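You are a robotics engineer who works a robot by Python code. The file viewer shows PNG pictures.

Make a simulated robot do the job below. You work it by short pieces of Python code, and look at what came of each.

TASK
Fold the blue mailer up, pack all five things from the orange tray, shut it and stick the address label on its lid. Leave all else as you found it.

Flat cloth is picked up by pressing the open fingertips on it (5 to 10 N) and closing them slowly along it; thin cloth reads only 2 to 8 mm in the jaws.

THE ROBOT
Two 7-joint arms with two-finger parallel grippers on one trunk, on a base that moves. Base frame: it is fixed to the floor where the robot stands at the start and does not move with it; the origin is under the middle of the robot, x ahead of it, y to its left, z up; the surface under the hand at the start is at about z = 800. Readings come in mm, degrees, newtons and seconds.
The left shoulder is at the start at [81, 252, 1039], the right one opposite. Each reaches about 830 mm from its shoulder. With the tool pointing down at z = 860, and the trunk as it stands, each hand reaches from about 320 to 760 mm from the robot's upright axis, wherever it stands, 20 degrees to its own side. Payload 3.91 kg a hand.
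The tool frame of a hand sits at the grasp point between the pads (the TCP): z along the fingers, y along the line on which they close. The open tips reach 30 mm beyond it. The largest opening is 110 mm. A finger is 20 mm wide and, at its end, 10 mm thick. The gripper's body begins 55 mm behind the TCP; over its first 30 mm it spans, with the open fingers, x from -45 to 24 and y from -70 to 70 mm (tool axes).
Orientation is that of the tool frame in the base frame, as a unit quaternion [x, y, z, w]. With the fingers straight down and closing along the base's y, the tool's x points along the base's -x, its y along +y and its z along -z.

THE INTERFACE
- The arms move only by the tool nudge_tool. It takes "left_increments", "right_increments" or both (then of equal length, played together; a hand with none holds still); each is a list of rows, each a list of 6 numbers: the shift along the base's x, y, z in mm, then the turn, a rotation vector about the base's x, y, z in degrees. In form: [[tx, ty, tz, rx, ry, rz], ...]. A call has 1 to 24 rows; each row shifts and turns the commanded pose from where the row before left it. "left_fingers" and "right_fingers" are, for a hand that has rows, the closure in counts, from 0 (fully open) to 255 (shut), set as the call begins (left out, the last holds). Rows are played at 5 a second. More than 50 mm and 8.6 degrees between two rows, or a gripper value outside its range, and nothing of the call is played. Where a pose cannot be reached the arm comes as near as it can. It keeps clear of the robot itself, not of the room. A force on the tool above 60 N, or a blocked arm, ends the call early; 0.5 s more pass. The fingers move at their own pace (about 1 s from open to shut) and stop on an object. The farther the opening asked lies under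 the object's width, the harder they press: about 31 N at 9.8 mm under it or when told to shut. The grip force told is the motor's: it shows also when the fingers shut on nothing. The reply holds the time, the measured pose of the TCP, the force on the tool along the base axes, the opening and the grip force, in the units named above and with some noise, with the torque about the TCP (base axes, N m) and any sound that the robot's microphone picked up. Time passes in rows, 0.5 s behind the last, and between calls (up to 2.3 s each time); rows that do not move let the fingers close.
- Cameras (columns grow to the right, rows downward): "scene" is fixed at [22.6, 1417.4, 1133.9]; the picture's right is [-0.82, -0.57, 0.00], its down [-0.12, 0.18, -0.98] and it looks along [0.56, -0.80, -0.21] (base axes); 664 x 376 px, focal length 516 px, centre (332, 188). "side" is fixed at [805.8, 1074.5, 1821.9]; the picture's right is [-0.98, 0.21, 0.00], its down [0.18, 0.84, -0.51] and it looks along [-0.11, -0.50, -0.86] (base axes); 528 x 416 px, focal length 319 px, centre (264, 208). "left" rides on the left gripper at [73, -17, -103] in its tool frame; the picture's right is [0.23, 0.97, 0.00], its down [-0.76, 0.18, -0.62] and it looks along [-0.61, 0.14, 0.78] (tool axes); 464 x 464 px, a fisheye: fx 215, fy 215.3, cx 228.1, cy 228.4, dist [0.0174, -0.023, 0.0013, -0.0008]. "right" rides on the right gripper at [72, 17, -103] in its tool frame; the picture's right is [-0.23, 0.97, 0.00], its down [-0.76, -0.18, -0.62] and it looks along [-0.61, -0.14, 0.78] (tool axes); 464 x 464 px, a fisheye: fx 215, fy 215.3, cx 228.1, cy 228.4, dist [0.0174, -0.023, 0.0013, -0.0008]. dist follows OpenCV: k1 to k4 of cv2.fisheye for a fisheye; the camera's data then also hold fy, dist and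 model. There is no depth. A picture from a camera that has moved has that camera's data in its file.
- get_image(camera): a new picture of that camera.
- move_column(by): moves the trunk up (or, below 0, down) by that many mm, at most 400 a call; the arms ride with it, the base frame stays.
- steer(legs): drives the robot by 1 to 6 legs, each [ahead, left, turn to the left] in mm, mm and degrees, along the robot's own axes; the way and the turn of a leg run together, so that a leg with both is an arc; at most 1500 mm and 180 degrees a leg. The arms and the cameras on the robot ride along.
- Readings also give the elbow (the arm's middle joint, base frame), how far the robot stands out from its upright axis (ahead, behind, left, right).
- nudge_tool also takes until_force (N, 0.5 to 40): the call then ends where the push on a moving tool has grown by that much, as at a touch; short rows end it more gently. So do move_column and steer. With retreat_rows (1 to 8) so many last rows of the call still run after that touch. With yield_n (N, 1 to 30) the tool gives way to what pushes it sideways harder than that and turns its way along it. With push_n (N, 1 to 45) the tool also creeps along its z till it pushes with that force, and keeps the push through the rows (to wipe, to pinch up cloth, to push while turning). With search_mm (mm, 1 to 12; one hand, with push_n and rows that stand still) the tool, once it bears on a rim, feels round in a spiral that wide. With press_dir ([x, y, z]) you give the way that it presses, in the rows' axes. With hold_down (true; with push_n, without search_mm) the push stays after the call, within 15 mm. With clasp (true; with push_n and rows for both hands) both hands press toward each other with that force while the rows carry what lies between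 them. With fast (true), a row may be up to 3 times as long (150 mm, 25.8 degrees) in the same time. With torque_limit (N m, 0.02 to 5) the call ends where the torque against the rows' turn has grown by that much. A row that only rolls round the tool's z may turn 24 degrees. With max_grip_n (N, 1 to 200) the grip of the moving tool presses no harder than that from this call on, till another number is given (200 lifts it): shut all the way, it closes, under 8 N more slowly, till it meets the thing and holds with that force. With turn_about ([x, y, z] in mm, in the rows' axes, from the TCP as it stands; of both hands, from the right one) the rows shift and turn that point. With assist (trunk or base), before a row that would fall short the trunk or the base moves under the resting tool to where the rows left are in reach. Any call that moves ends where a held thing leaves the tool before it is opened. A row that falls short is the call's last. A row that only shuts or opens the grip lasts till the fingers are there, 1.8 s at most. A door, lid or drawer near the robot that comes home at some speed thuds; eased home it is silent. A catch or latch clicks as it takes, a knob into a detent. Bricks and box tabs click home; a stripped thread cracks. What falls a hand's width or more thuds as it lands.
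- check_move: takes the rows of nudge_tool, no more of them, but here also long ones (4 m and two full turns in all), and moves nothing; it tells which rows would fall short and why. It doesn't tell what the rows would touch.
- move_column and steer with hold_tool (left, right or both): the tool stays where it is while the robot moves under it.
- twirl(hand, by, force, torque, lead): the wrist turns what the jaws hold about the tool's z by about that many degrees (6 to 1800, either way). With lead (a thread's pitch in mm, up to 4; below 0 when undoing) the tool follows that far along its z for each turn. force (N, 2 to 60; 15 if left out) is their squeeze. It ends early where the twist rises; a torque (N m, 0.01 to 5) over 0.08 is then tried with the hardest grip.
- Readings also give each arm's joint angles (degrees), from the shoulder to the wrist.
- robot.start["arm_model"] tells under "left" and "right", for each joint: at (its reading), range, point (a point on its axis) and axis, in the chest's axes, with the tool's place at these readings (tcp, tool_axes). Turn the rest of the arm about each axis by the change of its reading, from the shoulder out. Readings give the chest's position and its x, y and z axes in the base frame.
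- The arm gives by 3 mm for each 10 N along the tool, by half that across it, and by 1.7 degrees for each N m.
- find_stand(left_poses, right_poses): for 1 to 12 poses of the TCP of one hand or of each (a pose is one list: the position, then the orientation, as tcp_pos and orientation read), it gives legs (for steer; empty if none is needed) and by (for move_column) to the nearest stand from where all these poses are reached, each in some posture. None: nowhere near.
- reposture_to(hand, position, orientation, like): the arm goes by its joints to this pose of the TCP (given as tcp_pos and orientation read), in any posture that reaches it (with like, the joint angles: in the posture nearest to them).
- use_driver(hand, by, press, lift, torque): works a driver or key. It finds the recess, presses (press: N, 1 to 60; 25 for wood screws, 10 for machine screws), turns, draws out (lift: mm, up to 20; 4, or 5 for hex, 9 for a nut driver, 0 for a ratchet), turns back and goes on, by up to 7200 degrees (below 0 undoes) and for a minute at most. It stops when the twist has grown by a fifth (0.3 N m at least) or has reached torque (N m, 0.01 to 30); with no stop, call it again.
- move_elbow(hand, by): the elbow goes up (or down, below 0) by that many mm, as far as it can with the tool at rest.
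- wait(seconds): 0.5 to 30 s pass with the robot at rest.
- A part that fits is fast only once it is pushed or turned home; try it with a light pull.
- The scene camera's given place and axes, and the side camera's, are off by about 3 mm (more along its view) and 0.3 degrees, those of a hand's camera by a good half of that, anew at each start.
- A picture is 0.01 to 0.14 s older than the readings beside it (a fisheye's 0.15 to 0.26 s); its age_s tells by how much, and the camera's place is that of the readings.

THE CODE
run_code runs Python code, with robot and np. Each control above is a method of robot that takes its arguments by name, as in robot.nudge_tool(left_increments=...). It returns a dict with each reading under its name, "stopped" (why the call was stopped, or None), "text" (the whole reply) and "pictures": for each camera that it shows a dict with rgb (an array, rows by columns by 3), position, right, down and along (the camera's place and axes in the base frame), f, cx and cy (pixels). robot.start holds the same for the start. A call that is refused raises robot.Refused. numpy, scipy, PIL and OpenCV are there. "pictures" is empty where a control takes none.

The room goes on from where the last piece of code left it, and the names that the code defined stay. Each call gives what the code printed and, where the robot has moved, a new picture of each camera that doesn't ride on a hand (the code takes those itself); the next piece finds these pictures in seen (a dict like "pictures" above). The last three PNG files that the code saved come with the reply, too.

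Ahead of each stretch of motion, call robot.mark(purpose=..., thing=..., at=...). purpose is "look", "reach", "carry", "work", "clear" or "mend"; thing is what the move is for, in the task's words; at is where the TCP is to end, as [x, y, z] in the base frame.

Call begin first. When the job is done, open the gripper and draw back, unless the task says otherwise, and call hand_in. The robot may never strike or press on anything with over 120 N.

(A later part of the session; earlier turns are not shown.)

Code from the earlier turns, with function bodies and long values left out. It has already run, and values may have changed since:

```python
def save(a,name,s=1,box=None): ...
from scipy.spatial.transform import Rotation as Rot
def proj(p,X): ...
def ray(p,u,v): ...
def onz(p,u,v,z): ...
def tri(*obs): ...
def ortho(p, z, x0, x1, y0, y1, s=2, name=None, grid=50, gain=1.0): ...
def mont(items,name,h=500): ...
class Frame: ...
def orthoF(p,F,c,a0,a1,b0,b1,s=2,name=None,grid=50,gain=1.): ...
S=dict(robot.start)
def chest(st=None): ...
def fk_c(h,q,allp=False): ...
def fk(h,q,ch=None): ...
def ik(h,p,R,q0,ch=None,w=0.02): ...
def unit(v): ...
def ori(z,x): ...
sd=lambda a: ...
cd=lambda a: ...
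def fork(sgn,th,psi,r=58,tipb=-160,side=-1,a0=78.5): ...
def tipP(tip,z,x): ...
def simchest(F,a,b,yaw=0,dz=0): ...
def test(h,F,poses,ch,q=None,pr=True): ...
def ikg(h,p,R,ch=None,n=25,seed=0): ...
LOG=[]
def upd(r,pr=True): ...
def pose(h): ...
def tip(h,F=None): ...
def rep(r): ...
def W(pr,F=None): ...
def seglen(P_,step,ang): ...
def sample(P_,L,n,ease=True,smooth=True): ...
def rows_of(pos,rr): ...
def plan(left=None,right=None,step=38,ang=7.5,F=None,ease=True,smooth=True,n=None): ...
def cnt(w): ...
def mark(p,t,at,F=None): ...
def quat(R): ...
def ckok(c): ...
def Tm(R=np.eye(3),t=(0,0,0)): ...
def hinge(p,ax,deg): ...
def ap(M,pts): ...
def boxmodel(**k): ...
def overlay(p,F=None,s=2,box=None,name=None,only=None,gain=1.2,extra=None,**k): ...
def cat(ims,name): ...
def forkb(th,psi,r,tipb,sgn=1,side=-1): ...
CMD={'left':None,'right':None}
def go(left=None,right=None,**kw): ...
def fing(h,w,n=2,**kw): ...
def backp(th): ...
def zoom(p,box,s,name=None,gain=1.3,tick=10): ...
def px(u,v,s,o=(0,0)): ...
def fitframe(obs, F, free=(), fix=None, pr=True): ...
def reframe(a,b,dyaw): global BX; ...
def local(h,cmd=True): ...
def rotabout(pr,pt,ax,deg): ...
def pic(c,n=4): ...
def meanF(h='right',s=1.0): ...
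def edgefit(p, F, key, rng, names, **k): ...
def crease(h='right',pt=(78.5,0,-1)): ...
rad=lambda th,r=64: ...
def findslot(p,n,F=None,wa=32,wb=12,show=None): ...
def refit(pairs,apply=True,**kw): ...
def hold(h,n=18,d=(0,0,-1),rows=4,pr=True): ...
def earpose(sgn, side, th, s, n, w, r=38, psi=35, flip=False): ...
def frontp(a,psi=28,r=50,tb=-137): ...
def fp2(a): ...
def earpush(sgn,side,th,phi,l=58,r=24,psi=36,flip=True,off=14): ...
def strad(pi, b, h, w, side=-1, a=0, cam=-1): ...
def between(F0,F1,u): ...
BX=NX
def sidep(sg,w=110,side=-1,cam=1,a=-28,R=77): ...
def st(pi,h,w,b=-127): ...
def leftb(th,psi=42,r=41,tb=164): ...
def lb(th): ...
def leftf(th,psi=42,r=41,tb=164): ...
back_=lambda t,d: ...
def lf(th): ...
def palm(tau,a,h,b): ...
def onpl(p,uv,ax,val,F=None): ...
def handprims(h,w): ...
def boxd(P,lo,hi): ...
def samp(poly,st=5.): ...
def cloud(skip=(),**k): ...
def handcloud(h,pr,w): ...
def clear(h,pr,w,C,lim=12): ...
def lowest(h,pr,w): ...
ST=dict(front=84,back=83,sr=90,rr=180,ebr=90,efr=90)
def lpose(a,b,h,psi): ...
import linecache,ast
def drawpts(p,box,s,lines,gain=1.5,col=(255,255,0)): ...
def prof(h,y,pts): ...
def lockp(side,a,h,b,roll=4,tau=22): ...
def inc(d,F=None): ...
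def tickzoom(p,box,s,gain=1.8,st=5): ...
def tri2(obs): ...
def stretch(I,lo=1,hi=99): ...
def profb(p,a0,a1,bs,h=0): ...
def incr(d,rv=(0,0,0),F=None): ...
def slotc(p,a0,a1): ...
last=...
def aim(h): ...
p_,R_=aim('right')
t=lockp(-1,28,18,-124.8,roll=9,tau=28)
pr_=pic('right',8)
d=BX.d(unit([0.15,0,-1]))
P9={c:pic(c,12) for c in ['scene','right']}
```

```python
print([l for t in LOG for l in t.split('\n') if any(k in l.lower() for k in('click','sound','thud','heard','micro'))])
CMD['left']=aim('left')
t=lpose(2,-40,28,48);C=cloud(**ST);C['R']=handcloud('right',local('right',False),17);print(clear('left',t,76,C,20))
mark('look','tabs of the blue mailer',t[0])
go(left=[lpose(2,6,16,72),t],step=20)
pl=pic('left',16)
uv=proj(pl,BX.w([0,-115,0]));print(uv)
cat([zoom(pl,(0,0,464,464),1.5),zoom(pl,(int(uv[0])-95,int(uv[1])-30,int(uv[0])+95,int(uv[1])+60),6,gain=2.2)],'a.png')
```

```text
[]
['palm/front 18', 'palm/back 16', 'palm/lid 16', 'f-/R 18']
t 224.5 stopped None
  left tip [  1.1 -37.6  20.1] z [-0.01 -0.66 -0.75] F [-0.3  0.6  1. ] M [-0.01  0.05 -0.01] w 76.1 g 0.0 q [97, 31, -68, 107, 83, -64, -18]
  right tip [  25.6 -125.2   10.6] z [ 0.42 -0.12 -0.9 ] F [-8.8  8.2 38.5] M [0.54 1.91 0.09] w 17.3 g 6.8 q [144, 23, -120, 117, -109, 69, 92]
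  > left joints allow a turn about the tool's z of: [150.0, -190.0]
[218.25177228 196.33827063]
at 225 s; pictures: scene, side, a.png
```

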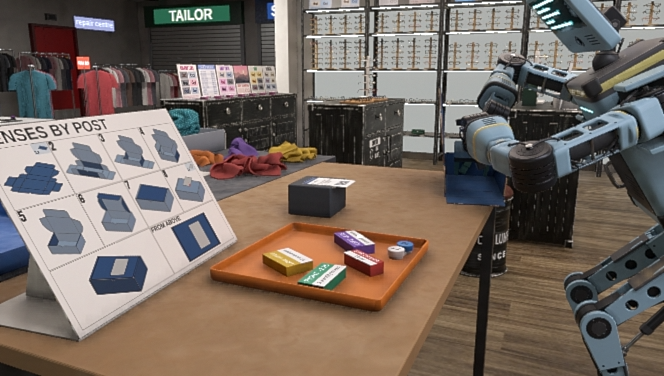

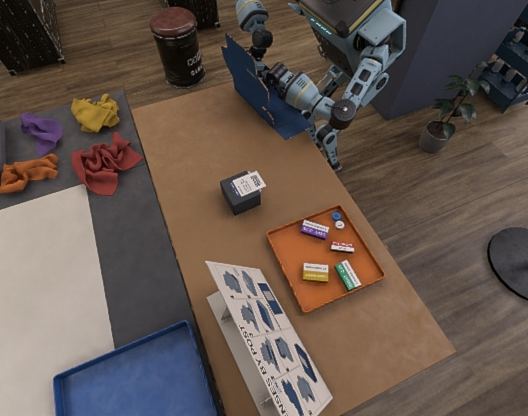

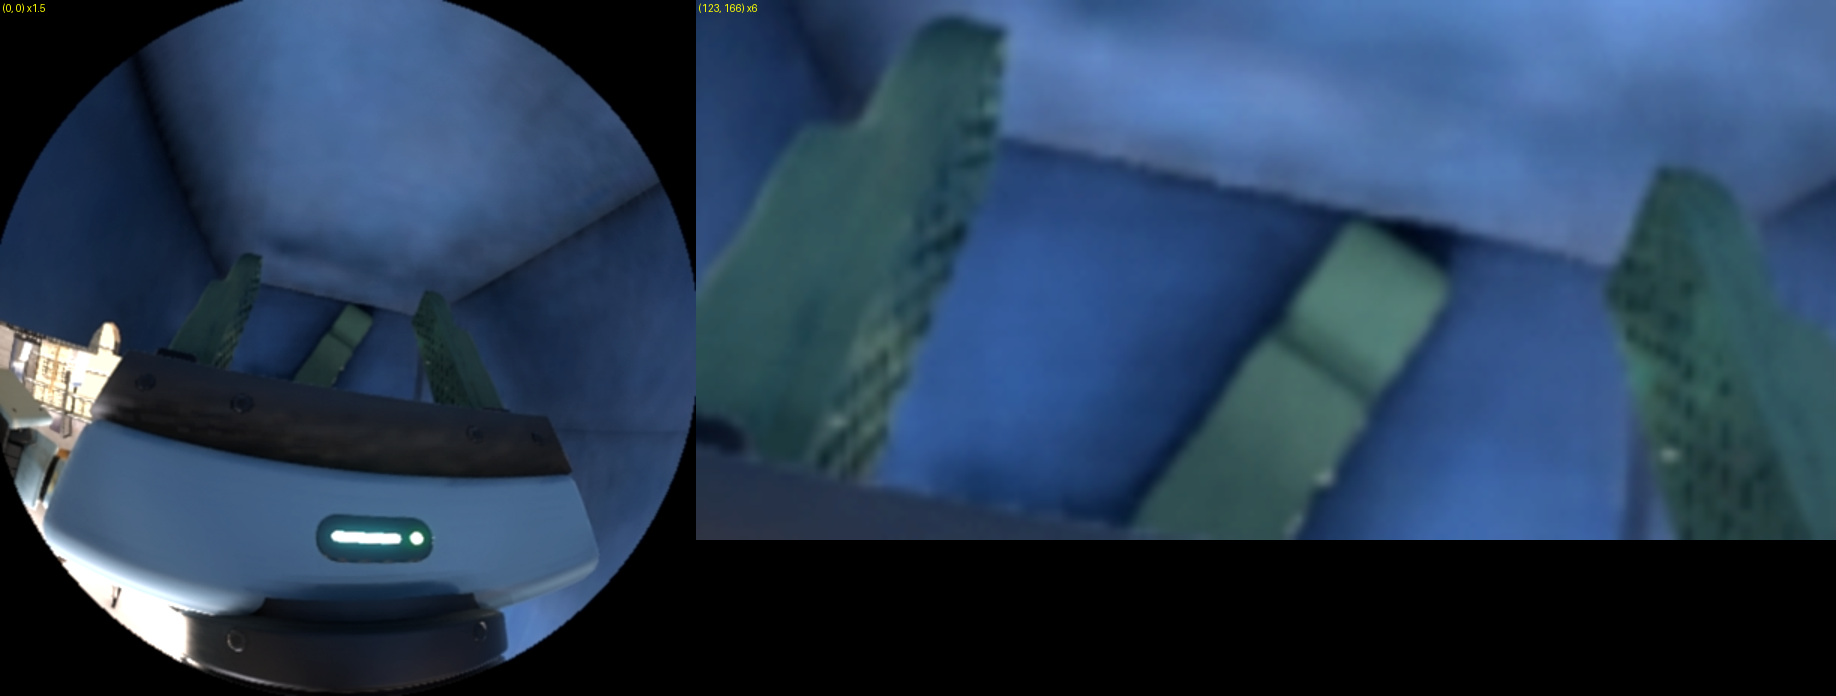

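```python
mark('clear','right side wall of the blue mailer',local('right',False)[0]+[0,0,8])
upd(robot.nudge_tool(right_increments=[incr([0,1,0]),incr([0,1,0]),incr([-2,1,9]),incr([-2,1,9]),incr([0,0,5])],right_fingers=cnt(40),max_grip_n=40))
pl=pic('left',12);pr_=pic('right',8)
cat([zoom(pl,(int(uv[0])-95,int(uv[1])-30,int(uv[0])+95,int(uv[1])+60),6,gain=2.2),zoom(pr_,(120,20,330,280),2.6,gain=1.7)],'a.png')
```

```text
t 226.1 stopped None
  left tip [  3.3 -38.6  19.9] z [-0.02 -0.66 -0.75] F [-0.2 -0.2  0.2] M [-0.01 -0.02 -0.02] w 76.1 g 0.0 q [97, 30, -68, 107, 83, -64, -18]
  right tip [  27.3 -128.7   17. ] z [ 0.45 -0.15 -0.88] F [ 1.5 -0.   1.1] M [-0.01  0.11  0.  ] w 40.3 g 0.0 q [145, 22, -120, 118, -110, 72, 94]
  > right joints allow a turn about the tool's z of: [110.0, -270.0]
at 226 s; pictures: scene, side, a.png
```

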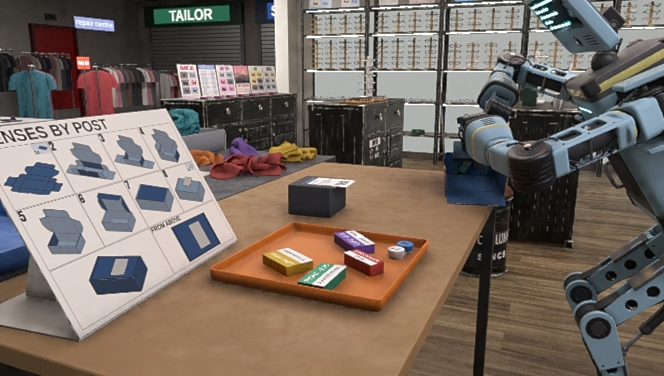

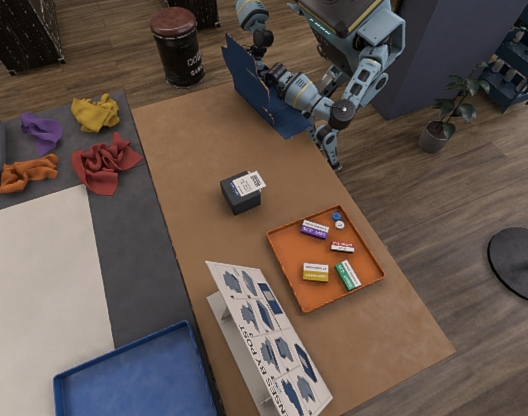

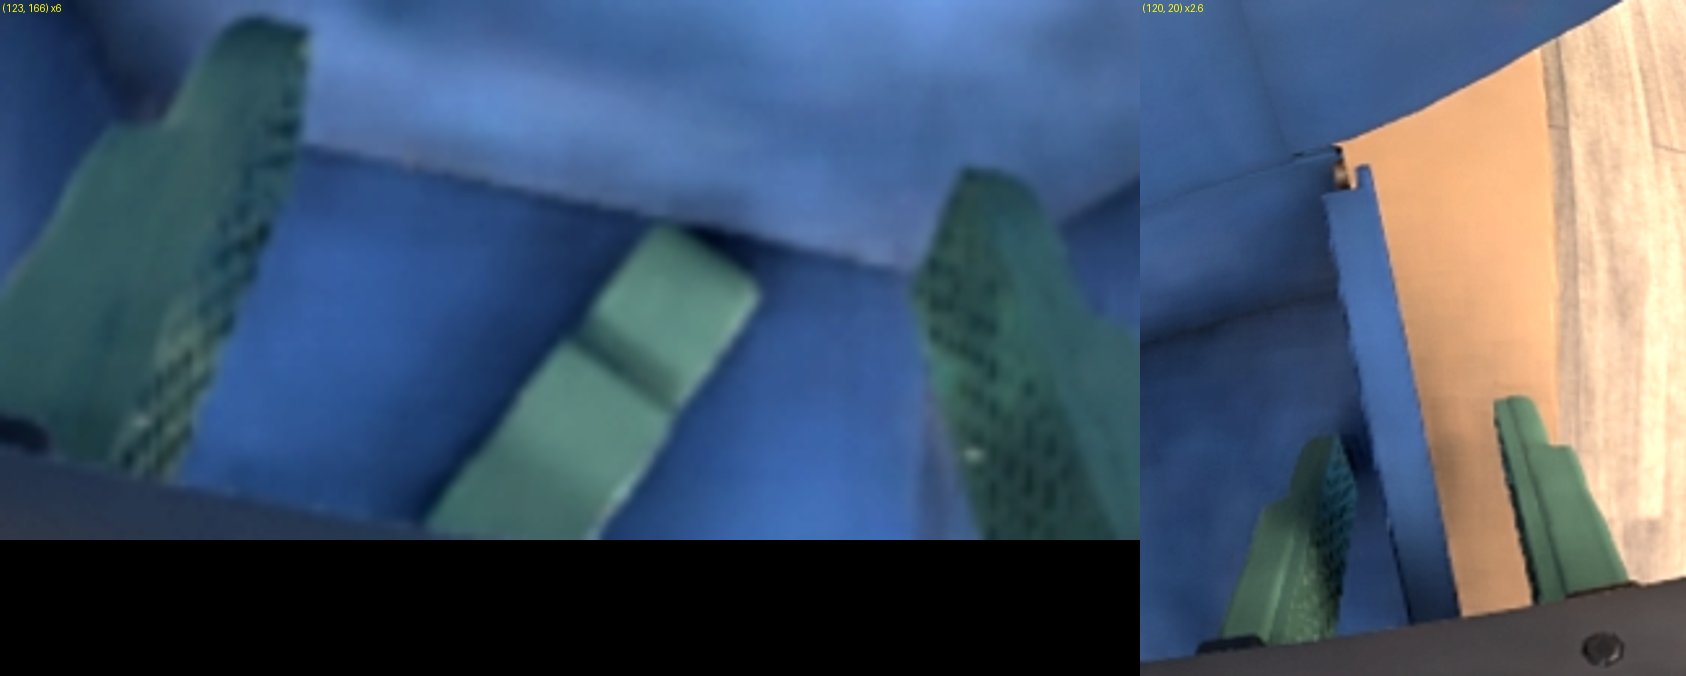

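```python
r=robot.get_image(camera='left');print([k for k in r]);print(r['text'])
for t in LOG[-8:]: print([l for l in t.split('\n') if not l.startswith(('left_','right_','trunk','robot x','stands','chest'))])
print(set(l.split(':')[0] for t in LOG for l in t.split('\n')))
```

```text
['stopped', 'text', 'taken', 'pictures']
taken
['clock: 211.2', "right joints allow a turn about the tool's z of: [110.0, -270.0]"]
['clock: 213.0', "right joints allow a turn about the tool's z of: [90.0, -270.0]"]
['clock: 214.6', "right joints allow a turn about the tool's z of: [110.0, -270.0]"]
['clock: 216.1', "right joints allow a turn about the tool's z of: [110.0, -270.0]"]
['clock: 217.4', "right joints allow a turn about the tool's z of: [110.0, -270.0]"]
['clock: 222.2', "right joints allow a turn about the tool's z of: [110.0, -280.0]"]
['clock: 224.5', "left joints allow a turn about the tool's z of: [150.0, -190.0]"]
['clock: 226.1', "right joints allow a turn about the tool's z of: [110.0, -270.0]"]
{'left_mean force', 'right_grasp_force', 'left_contact_force', 'left_joint angles', 'right_mean force', 'chest position', 'stopped in row 5 (left hand)', 'stopped in row 7 (left hand)', 'stopped in row 8 (left hand)', 'left_width', 'right_contact_force', 'right_orientation', 'left_tcp_pos', 'left_elbow', 'left_grasp_force', 'left_orientation', 'chest axes', 'stands out', 'trunk travel left (down, up)', 'stopped in row 6 (right hand)', 'right_elbow', 'the left forearm leant on something, up to 8 N', 'right_width', 'left_moment', 'clock', 'stopped in row 8 (right hand)', "left joints allow a turn about the tool's z of", "right joints allow a turn about the tool's z of", 'stopped in row 4 (right hand)', 'right_joint angles', 'right_moment', 'stopped in row 11 (right hand)', 'robot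 x, y, heading', 'stopped in row 16 (right hand)', 'left_still pressing with', 'right_tcp_pos'}
at 226 s; pictures: none, as the robot has not moved
```

```python
for h in CMD: CMD[h]=None
C=cloud(**dict(ST,front=85,back=85))
RW=[lockp(-1,13,58,-123,roll=4,tau=22),lockp(-1,3,96,-112,roll=0,tau=15),lockp(-1,-3,88,-62,roll=0,tau=11)]
LW=[lpose(0,40,34,46),lpose(0,140,34,42),lpose(-4,212,30,40)]
for t in RW+[lockp(-1,-5,3,-52,roll=0,tau=10)]: print('R',clear('right',t,70,C,18))
for t in LW: print('L',clear('left',t,60,C,18))
mark('reach','blue mailer base',lockp(-1,-5,2,-52,roll=0,tau=10)[0])
go(left=LW,right=RW,lw=60,rw=70,step=34)
P={c:pic(c,10) for c in ['left','right']}
cat([overlay(P['left'],s=1.9,gain=1.4,**dict(ST,front=85,back=85)),zoom(P['right'],(0,0,464,464),1.9,gain=1.6)],'a.png')
```

```text
R []
R []
R ['f+/ir 14']
R ['f+/base 1', 'f-/base 1', 'f+/efr 17', 'palm/efr 6', 'f+/ebr 18', 'palm/sr 4', 'f+/ir 12', 'palm/ir 4']
L ['palm/front 15', 'palm/efl 15', 'palm/back 15', 'palm/ebl 15', 'palm/lid 16', 'palm/dl 15']
L []
L []
t 229.0 stopped None
  left tip [ -7.5 211.1  28.1] z [-0.   -0.76 -0.65] F [-0.  -0.1  0.1] M [ 0.01 -0.02 -0.01] w 60.2 g 0.1 q [79, 70, -49, 113, 117, -63, -58]
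  right tip [ -0.8 -63.5  88.1] z [ 0.2  -0.01 -0.98] F [-0.1 -0.5 -0.3] M [-0.03 -0.01 -0.02] w 70.1 g 0.1 q [148, 20, -107, 109, -82, 74, 81]
  > left joints allow a turn about the tool's z of: [120.0, -230.0]
  > right joints allow a turn about the tool's z of: [100.0, -250.0]
at 229 s; pictures: scene, side, a.png
```

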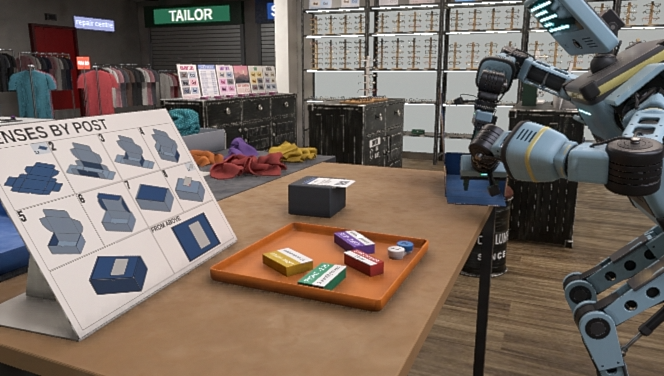

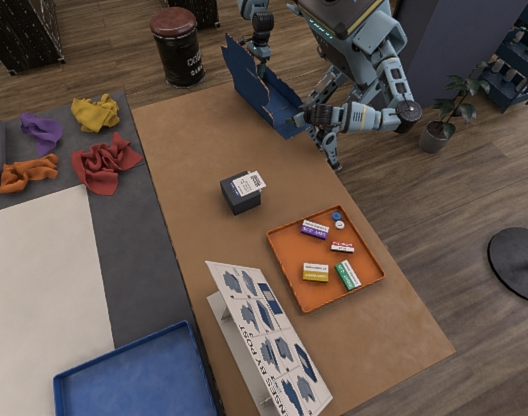

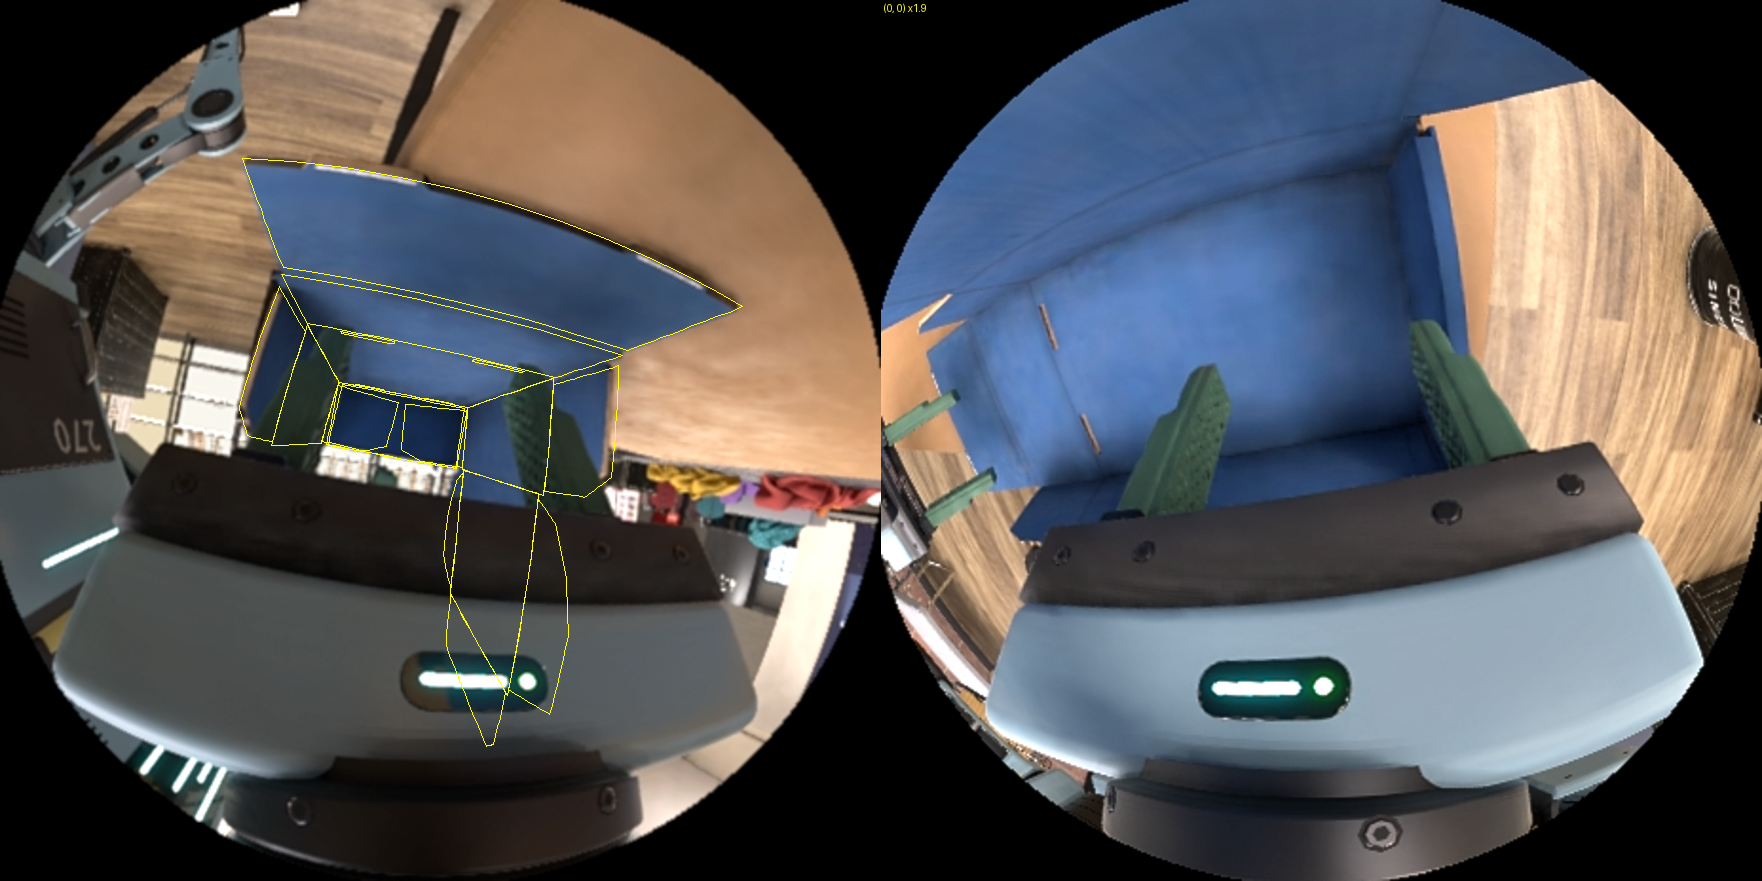

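```python
ST=dict(front=85,back=85,sr=90,rr=180,ebr=90,efr=90)
pr_=pic('right',24);pl=pic('left',16)
bx=(245,55,320,185)
cat([tickzoom(pr_,bx,7,gain=2.4,st=10),overlay(pr_,s=7,box=bx,gain=2.4,only=['base','slot1','slot3','sr','ir'],**ST),overlay(pr_,s=5,box=(20,130,130,280),gain=1.8,only=['base','slot0','slot2','sl','il'],**ST)],'a.png')
I=orthoF(pl,BX,0,-90,90,255,295,s=8,grid=0,gain=1.4).rotate(-90,expand=True);I.save('b.png')
refit([(pr_,'slot0'),(pr_,'slot2')],apply=False)
```

```text
slot0 [ 2.5 -1.2] 0.211
slot2 [ 2.  -0.5] 0.213
shift [ 1.2 -0.9] dyaw -0.51
at 229 s; pictures: a.png, b.png
```

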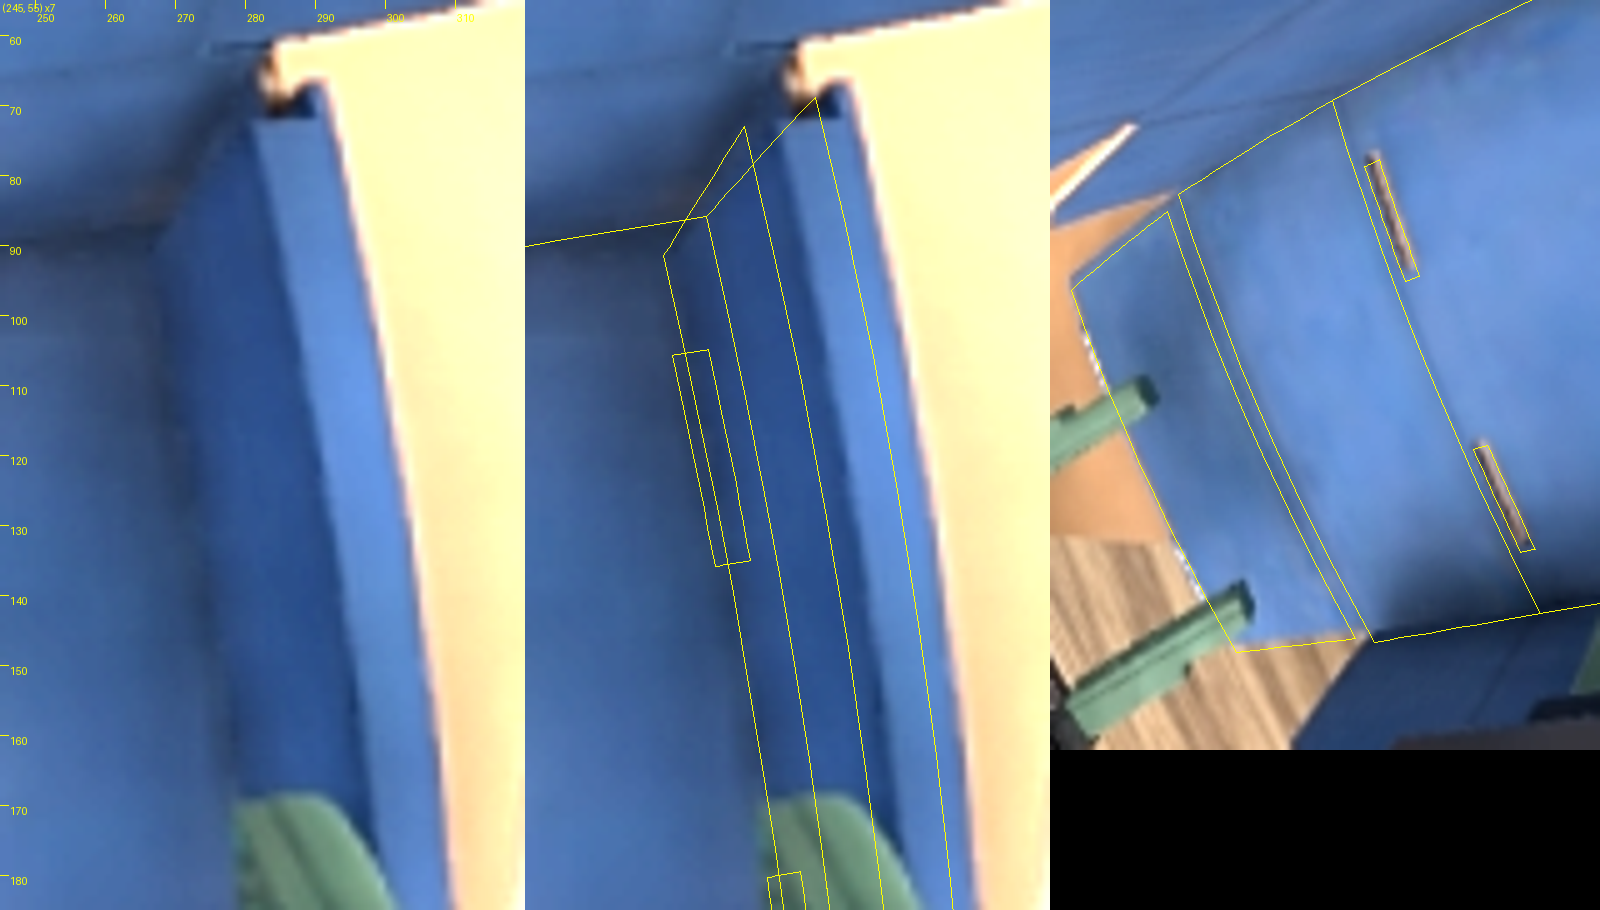

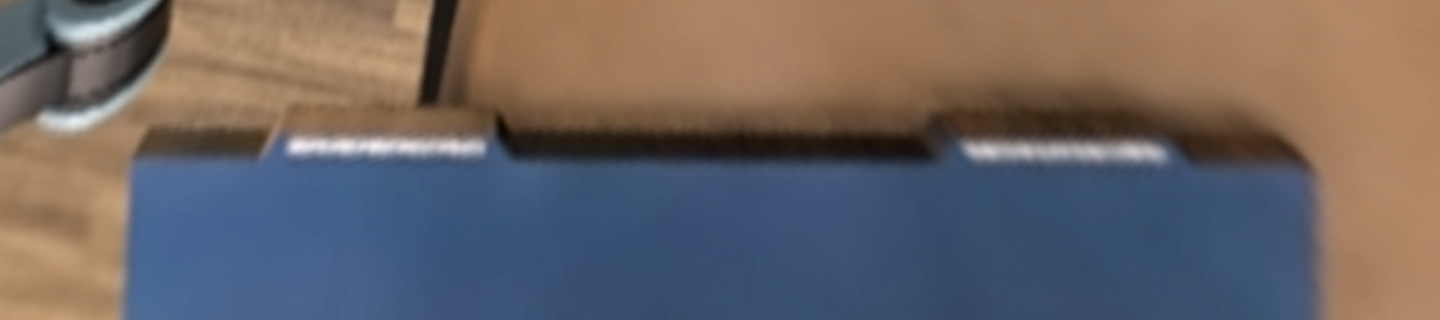

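```python
reframe(0.7,-0.7,-0.2)
for h in CMD: CMD[h]=None
def earc(sgn,phi,l=58,off=1.5,w=60,h=26,psi=40):
    a=sgn*(81.3-l*sd(phi)+off*cd(phi));b=120+l*cd(phi)+off*sd(phi)
    return lpose(a-sgn*w/2,b+10*sd(psi),h,psi)
t=lockp(-1,-8,7,-46,roll=0,tau=7);print(clear('right',t,70,cloud(**ST),14))
LW=[earc(-1,0,l=84,off=9),earc(-1,0,off=8)]
for x in LW: print(clear('left',x,60,cloud(**ST),14))
go(left=LW,right=[lockp(-1,-6,50,-49,roll=0,tau=8),t],step=30,pr=False)
hold('right',32)
```

```text
['f+/base 6', 'f-/base 6', 'palm/efr 14', 'palm/sr 13', 'palm/ir 11']
['f-/efl 13']
['f-/efl 7']
t 231.3 stopped None
  left tip [-59.9 185.6  27.7] z [ 0.   -0.77 -0.64] F [0.4 0.3 0.1] M [-0.04 -0.01 -0.01] w 60.2 g 0.0 q [77, 75, -52, 125, 115, -54, -53]
  right tip [-11.1 -44.8   0.4] z [ 0.13  0.   -0.99] F [-2.2 -3.4 31.4] M [-0.2   0.27  0.  ] w 70.0 g 0.1 q [140, 16, -112, 106, -86, 69, 84]
  > right joints allow a turn about the tool's z of: [90.0, -250.0]
at 231 s; pictures: scene, side
```

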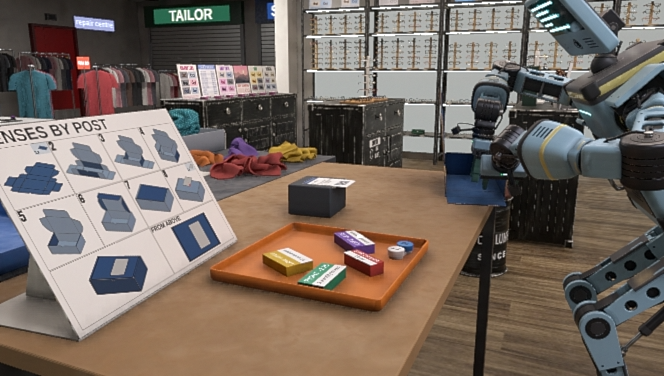

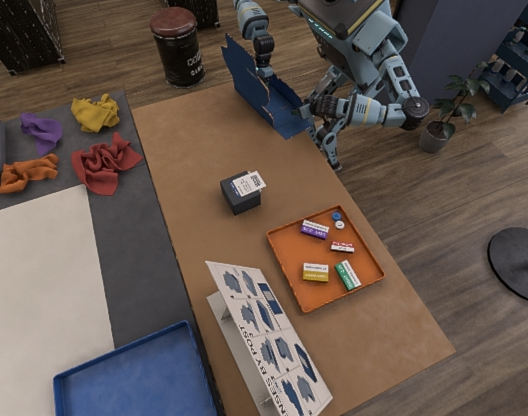

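```python
LW=[earc(-1,15),earc(-1,30),earc(-1,45),lpose(1,152,26,40),lpose(1,125,26,40),lpose(1,98,26,40)]
mark('work','front-left ear of the blue mailer',lpose(1,88,26,40)[0])
go(left=LW,step=16)
pl=pic('left',6);pr_=pic('right',6)
cat([overlay(pl,s=1.7,gain=1.4,only=['base','efl','ebl','slot0','slot2'],efl=125,**ST),overlay(pr_,s=1.7,gain=1.5,only=['base','efl','ebl','slot0','slot2'],efl=125,**ST)],'a.png')
```

```text
t 234.1 stopped None
  left tip [  2.8 100.8  25.5] z [ 0.   -0.77 -0.64] F [0.2 1.4 0.3] M [-0.04  0.03  0.  ] w 60.1 g 0.1 q [87, 54, -57, 114, 103, -59, -41]
  right tip [-11.  -44.7   0.4] z [ 0.12 -0.   -0.99] F [-2.9 -3.5 32. ] M [-0.16  0.24  0.02] w 70.0 g 0.0 q [140, 16, -112, 106, -86, 69, 84]
  > left joints allow a turn about the tool's z of: [130.0, -220.0]
at 234 s; pictures: scene, side, a.png
```

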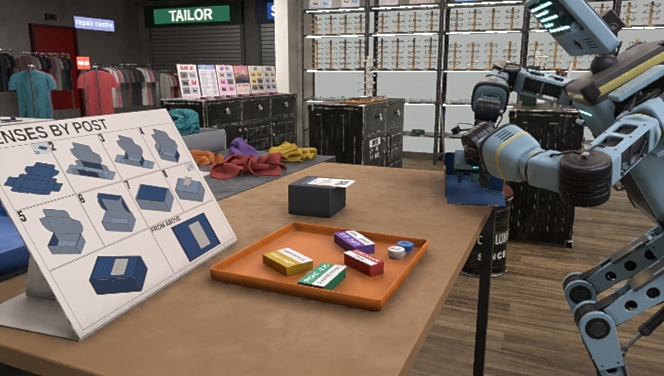

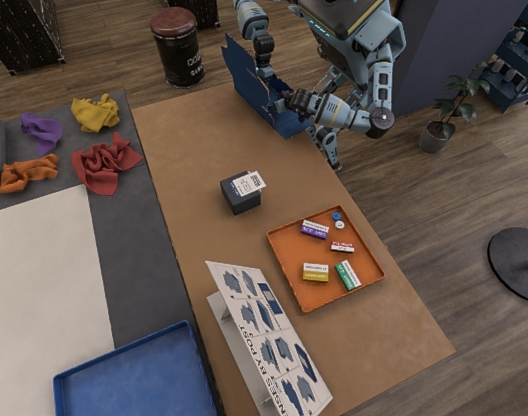

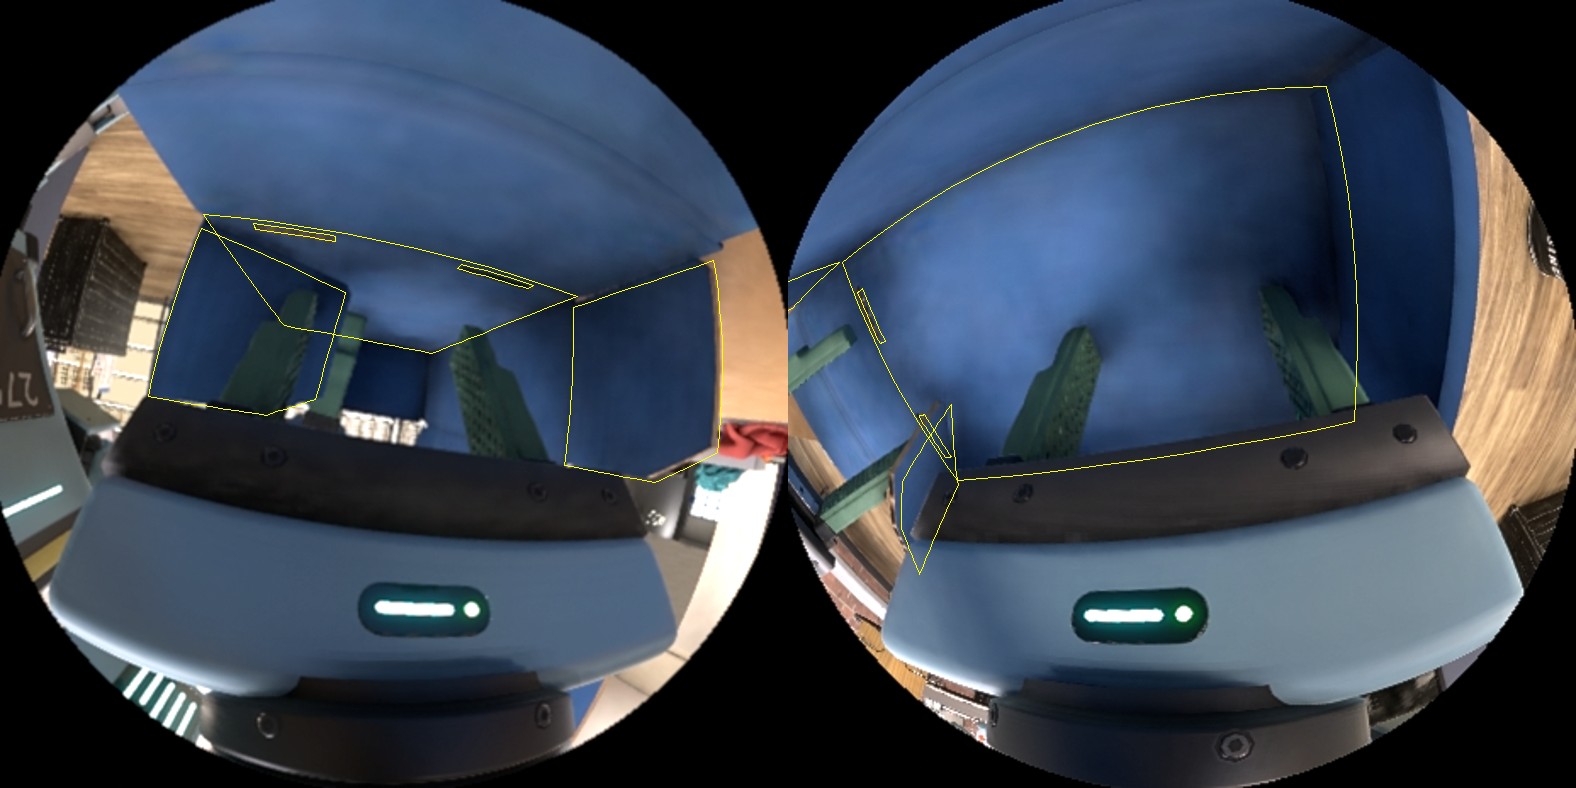

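```python
go(left=[lpose(1,80,26,40)],step=4,until_force=3.5,ease=False)
upd(robot.wait(seconds=2.0),pr=False)
CMD['left']=None
mark('reach','back-left ear of the blue mailer',earc(1,0,off=8)[0])
go(left=[lpose(2,150,26,40),lpose(12,200,26,40),earc(1,0,l=86,off=9)],step=34)
pl=pic('left',6);pr_=pic('right',6)
cat([overlay(pl,s=1.7,gain=1.4,only=['base','efl','ebl','slot0','slot2'],efl=65,**ST),overlay(pr_,s=3.4,box=(0,120,230,350),gain=1.5,only=['base','efl','ebl','slot0','slot2'],efl=65,**ST)],'a.png')
```

```text
t 235.5 stopped None
  left tip [ 2.2 81.5 27.6] z [ 0.   -0.77 -0.64] F [ 0.1  1.3 -0.1] M [ 0.03 -0.01 -0.01] w 60.1 g 0.1 q [88, 52, -58, 114, 100, -59, -38]
  right tip [-11.  -44.7   0.4] z [ 0.12 -0.   -0.99] F [-1.4 -2.6 31.6] M [-0.17  0.24  0.  ] w 70.0 g 0.1 q [140, 16, -112, 106, -86, 69, 84]
  > left joints allow a turn about the tool's z of: [130.0, -210.0]
t 239.1 stopped None
  left tip [ 61.7 210.5  24.6] z [-0.   -0.76 -0.65] F [-0.  -0.1 -0.1] M [-0.04 -0.01 -0.03] w 60.2 g 0.0 q [86, 59, -51, 95, 115, -71, -62]
  right tip [-11.  -44.7   0.4] z [ 0.12 -0.   -0.99] F [-0.7 -2.6 30.8] M [-0.2   0.26 -0.05] w 70.0 g 0.0 q [140, 16, -112, 106, -86, 69, 84]
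  > left joints allow a turn about the tool's z of: [110.0, -240.0]
at 239 s; pictures: scene, side, a.png
```

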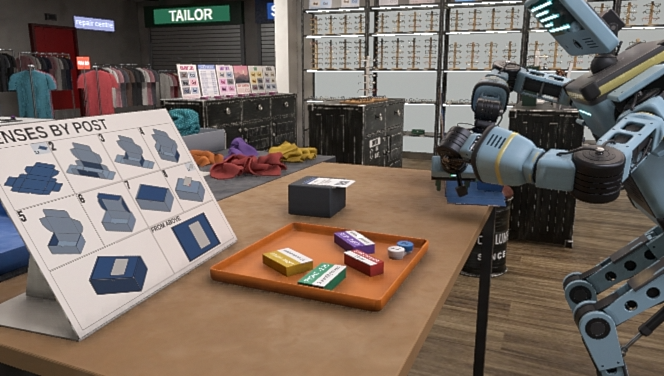

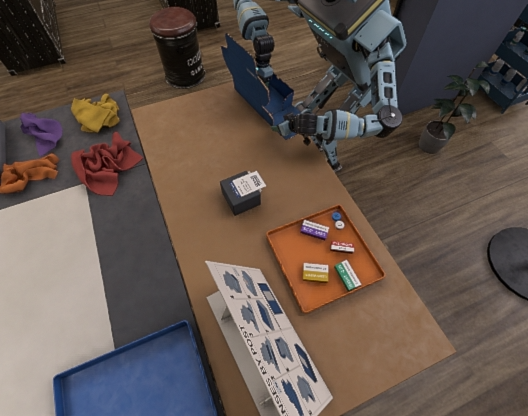

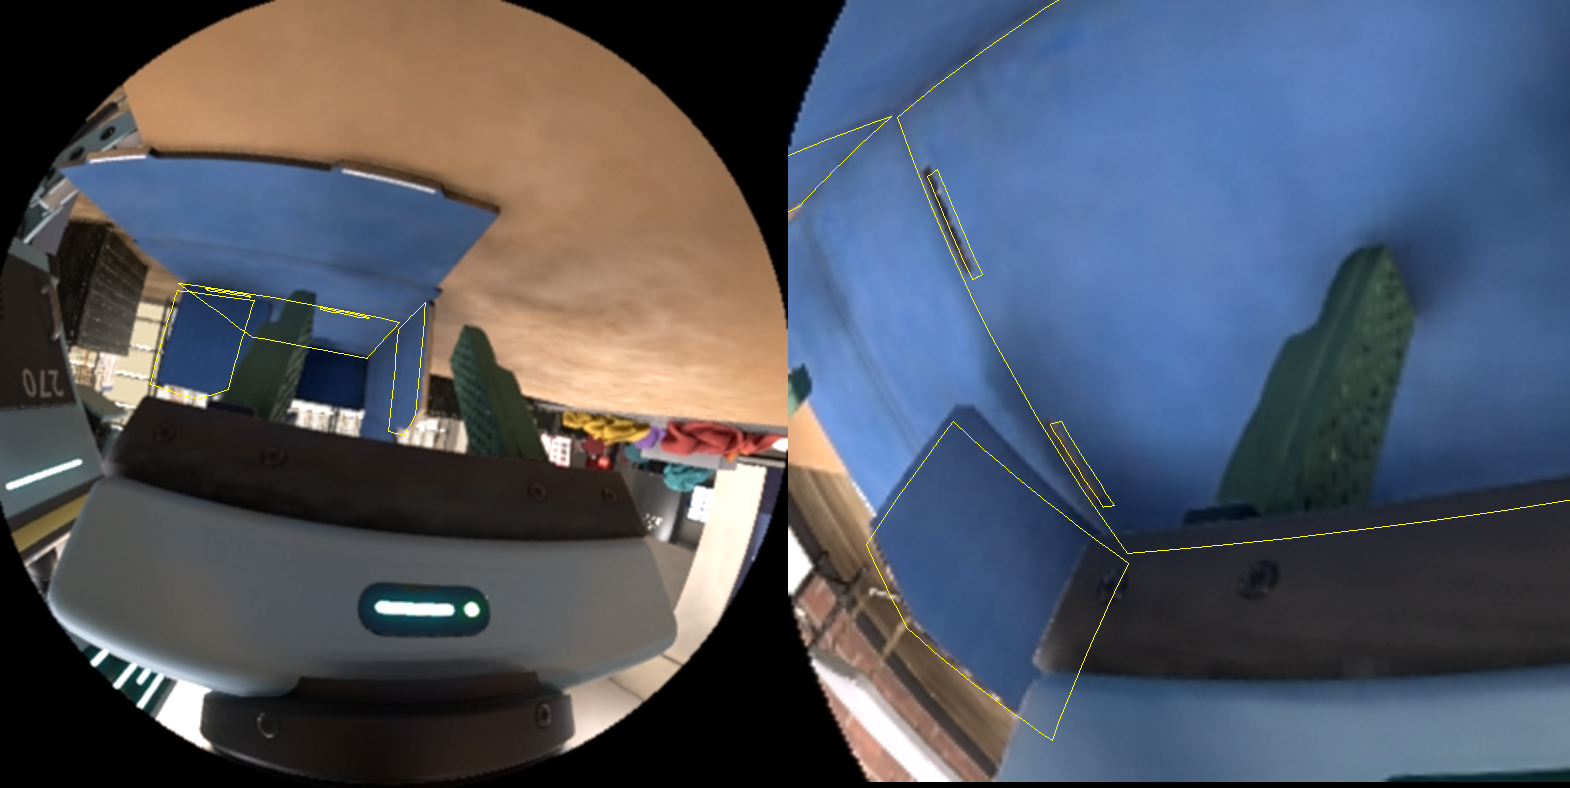

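```python
LW=[earc(1,0,off=10),earc(1,15),earc(1,30),earc(1,45),lpose(0,152,26,40),lpose(0,120,26,40),lpose(0,86,26,40)]
mark('work','left ears of the blue mailer',lpose(0,76,26,40)[0])
go(left=LW,step=17)
pl=pic('left',6);pr_=pic('right',6)
cat([overlay(pl,s=1.7,gain=1.4,only=['base','efl','ebl','slot0','slot2'],efl=135,ebl=135,**ST),overlay(pr_,s=1.7,gain=1.5,only=['base','efl','ebl','slot0','slot2'],efl=135,ebl=135,**ST)],'a.png')
```

```text
t 241.8 stopped None
  left tip [ 0.1 86.4 26.9] z [-0.01 -0.76 -0.65] F [ 0.2  1.1 -0.4] M [0.03 0.03 0.01] w 60.1 g 0.1 q [87, 52, -58, 114, 100, -59, -38]
  right tip [-11.  -44.7   0.4] z [ 0.12 -0.   -0.99] F [-1.5 -2.8 32.2] M [-0.18  0.25 -0.01] w 70.0 g 0.0 q [140, 16, -112, 106, -86, 69, 84]
  > left joints allow a turn about the tool's z of: [130.0, -210.0]
at 242 s; pictures: scene, side, a.png
```

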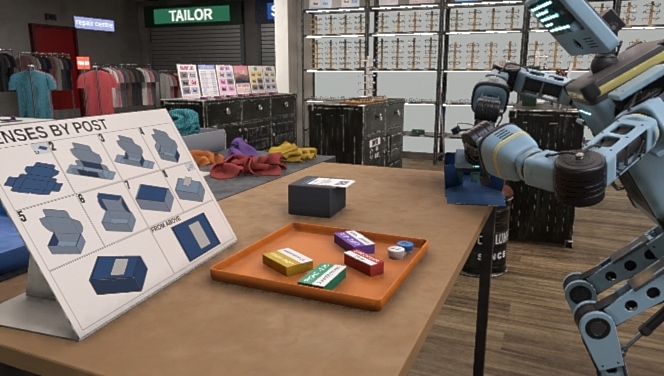

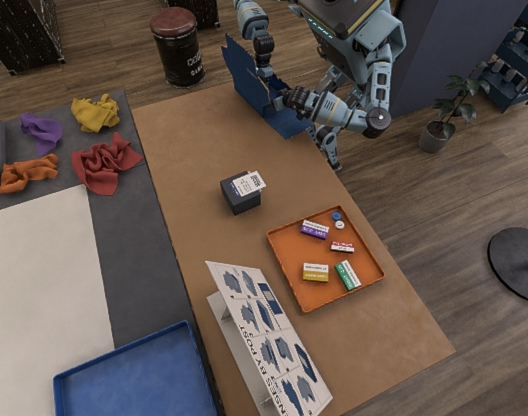

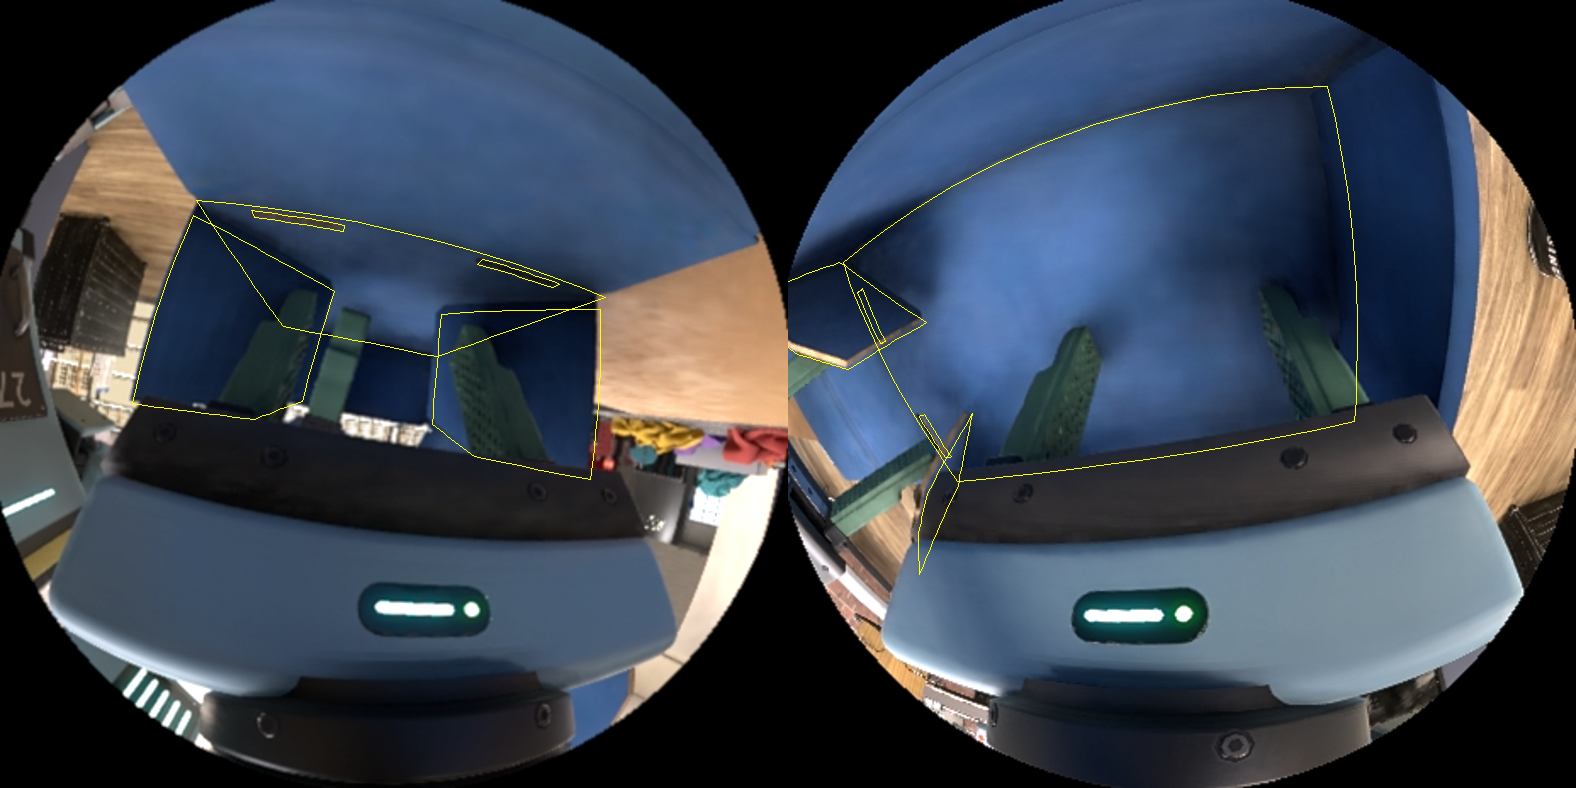

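```python
go(left=[lpose(0,74,26,40)],step=4,until_force=3,ease=False)
if not S['stopped']:
    fing('left',70,2,max_grip_n=5)
    if S['left_grasp_force']<3.5: fing('left',78,2)
pl=pic('left',6);pr_=pic('right',6)
cat([overlay(pl,s=1.7,gain=1.6,only=['base','efl','ebl'],efl=147,ebl=147,**ST),overlay(pr_,s=1.7,gain=1.5,only=['base','efl','ebl'],efl=147,ebl=147,**ST)],'a.png')
```

```text
t 242.8 stopped None
  left tip [ 1.8 74.9 27.2] z [ 0.   -0.76 -0.64] F [-0.5  0.8  0.2] M [ 0.    0.01 -0.04] w 60.1 g 0.1 q [88, 50, -58, 114, 99, -59, -36]
  right tip [-11.  -44.7   0.4] z [ 0.12 -0.   -0.99] F [-1.7 -3.6 31.3] M [-0.21  0.25  0.02] w 70.0 g 0.1 q [140, 16, -112, 106, -86, 69, 84]
  > left joints allow a turn about the tool's z of: [130.0, -210.0]
t 243.6 stopped None
  left tip [ 1.3 75.  27.2] z [-0.   -0.76 -0.65] F [ 0.3 -0.2  0. ] M [-0.01  0.    0.  ] w 70.0 g 0.2 q [88, 51, -58, 114, 99, -59, -36]
  right tip [-11.  -44.7   0.4] z [ 0.12 -0.   -0.99] F [-1.4 -2.5 32. ] M [-0.2   0.28  0.  ] w 70.0 g 0.1 q [140, 16, -112, 106, -86, 69, 84]
  > left joints allow a turn about the tool's z of: [130.0, -210.0]
t 244.6 stopped None
  left tip [ 1.8 75.3 27.1] z [ 0.   -0.76 -0.65] F [0.5 1.2 1. ] M [ 0.02 -0.04  0.  ] w 77.8 g 0.1 q [88, 51, -58, 114, 99, -59, -36]
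  right tip [-10.9 -44.6   0.4] z [ 0.12  0.   -0.99] F [-1.4 -3.3 32.4] M [-0.19  0.25  0.  ] w 70.0 g 0.0 q [140, 16, -112, 106, -86, 69, 84]
  > left joints allow a turn about the tool's z of: [130.0, -210.0]
at 245 s; pictures: scene, side, a.png
```

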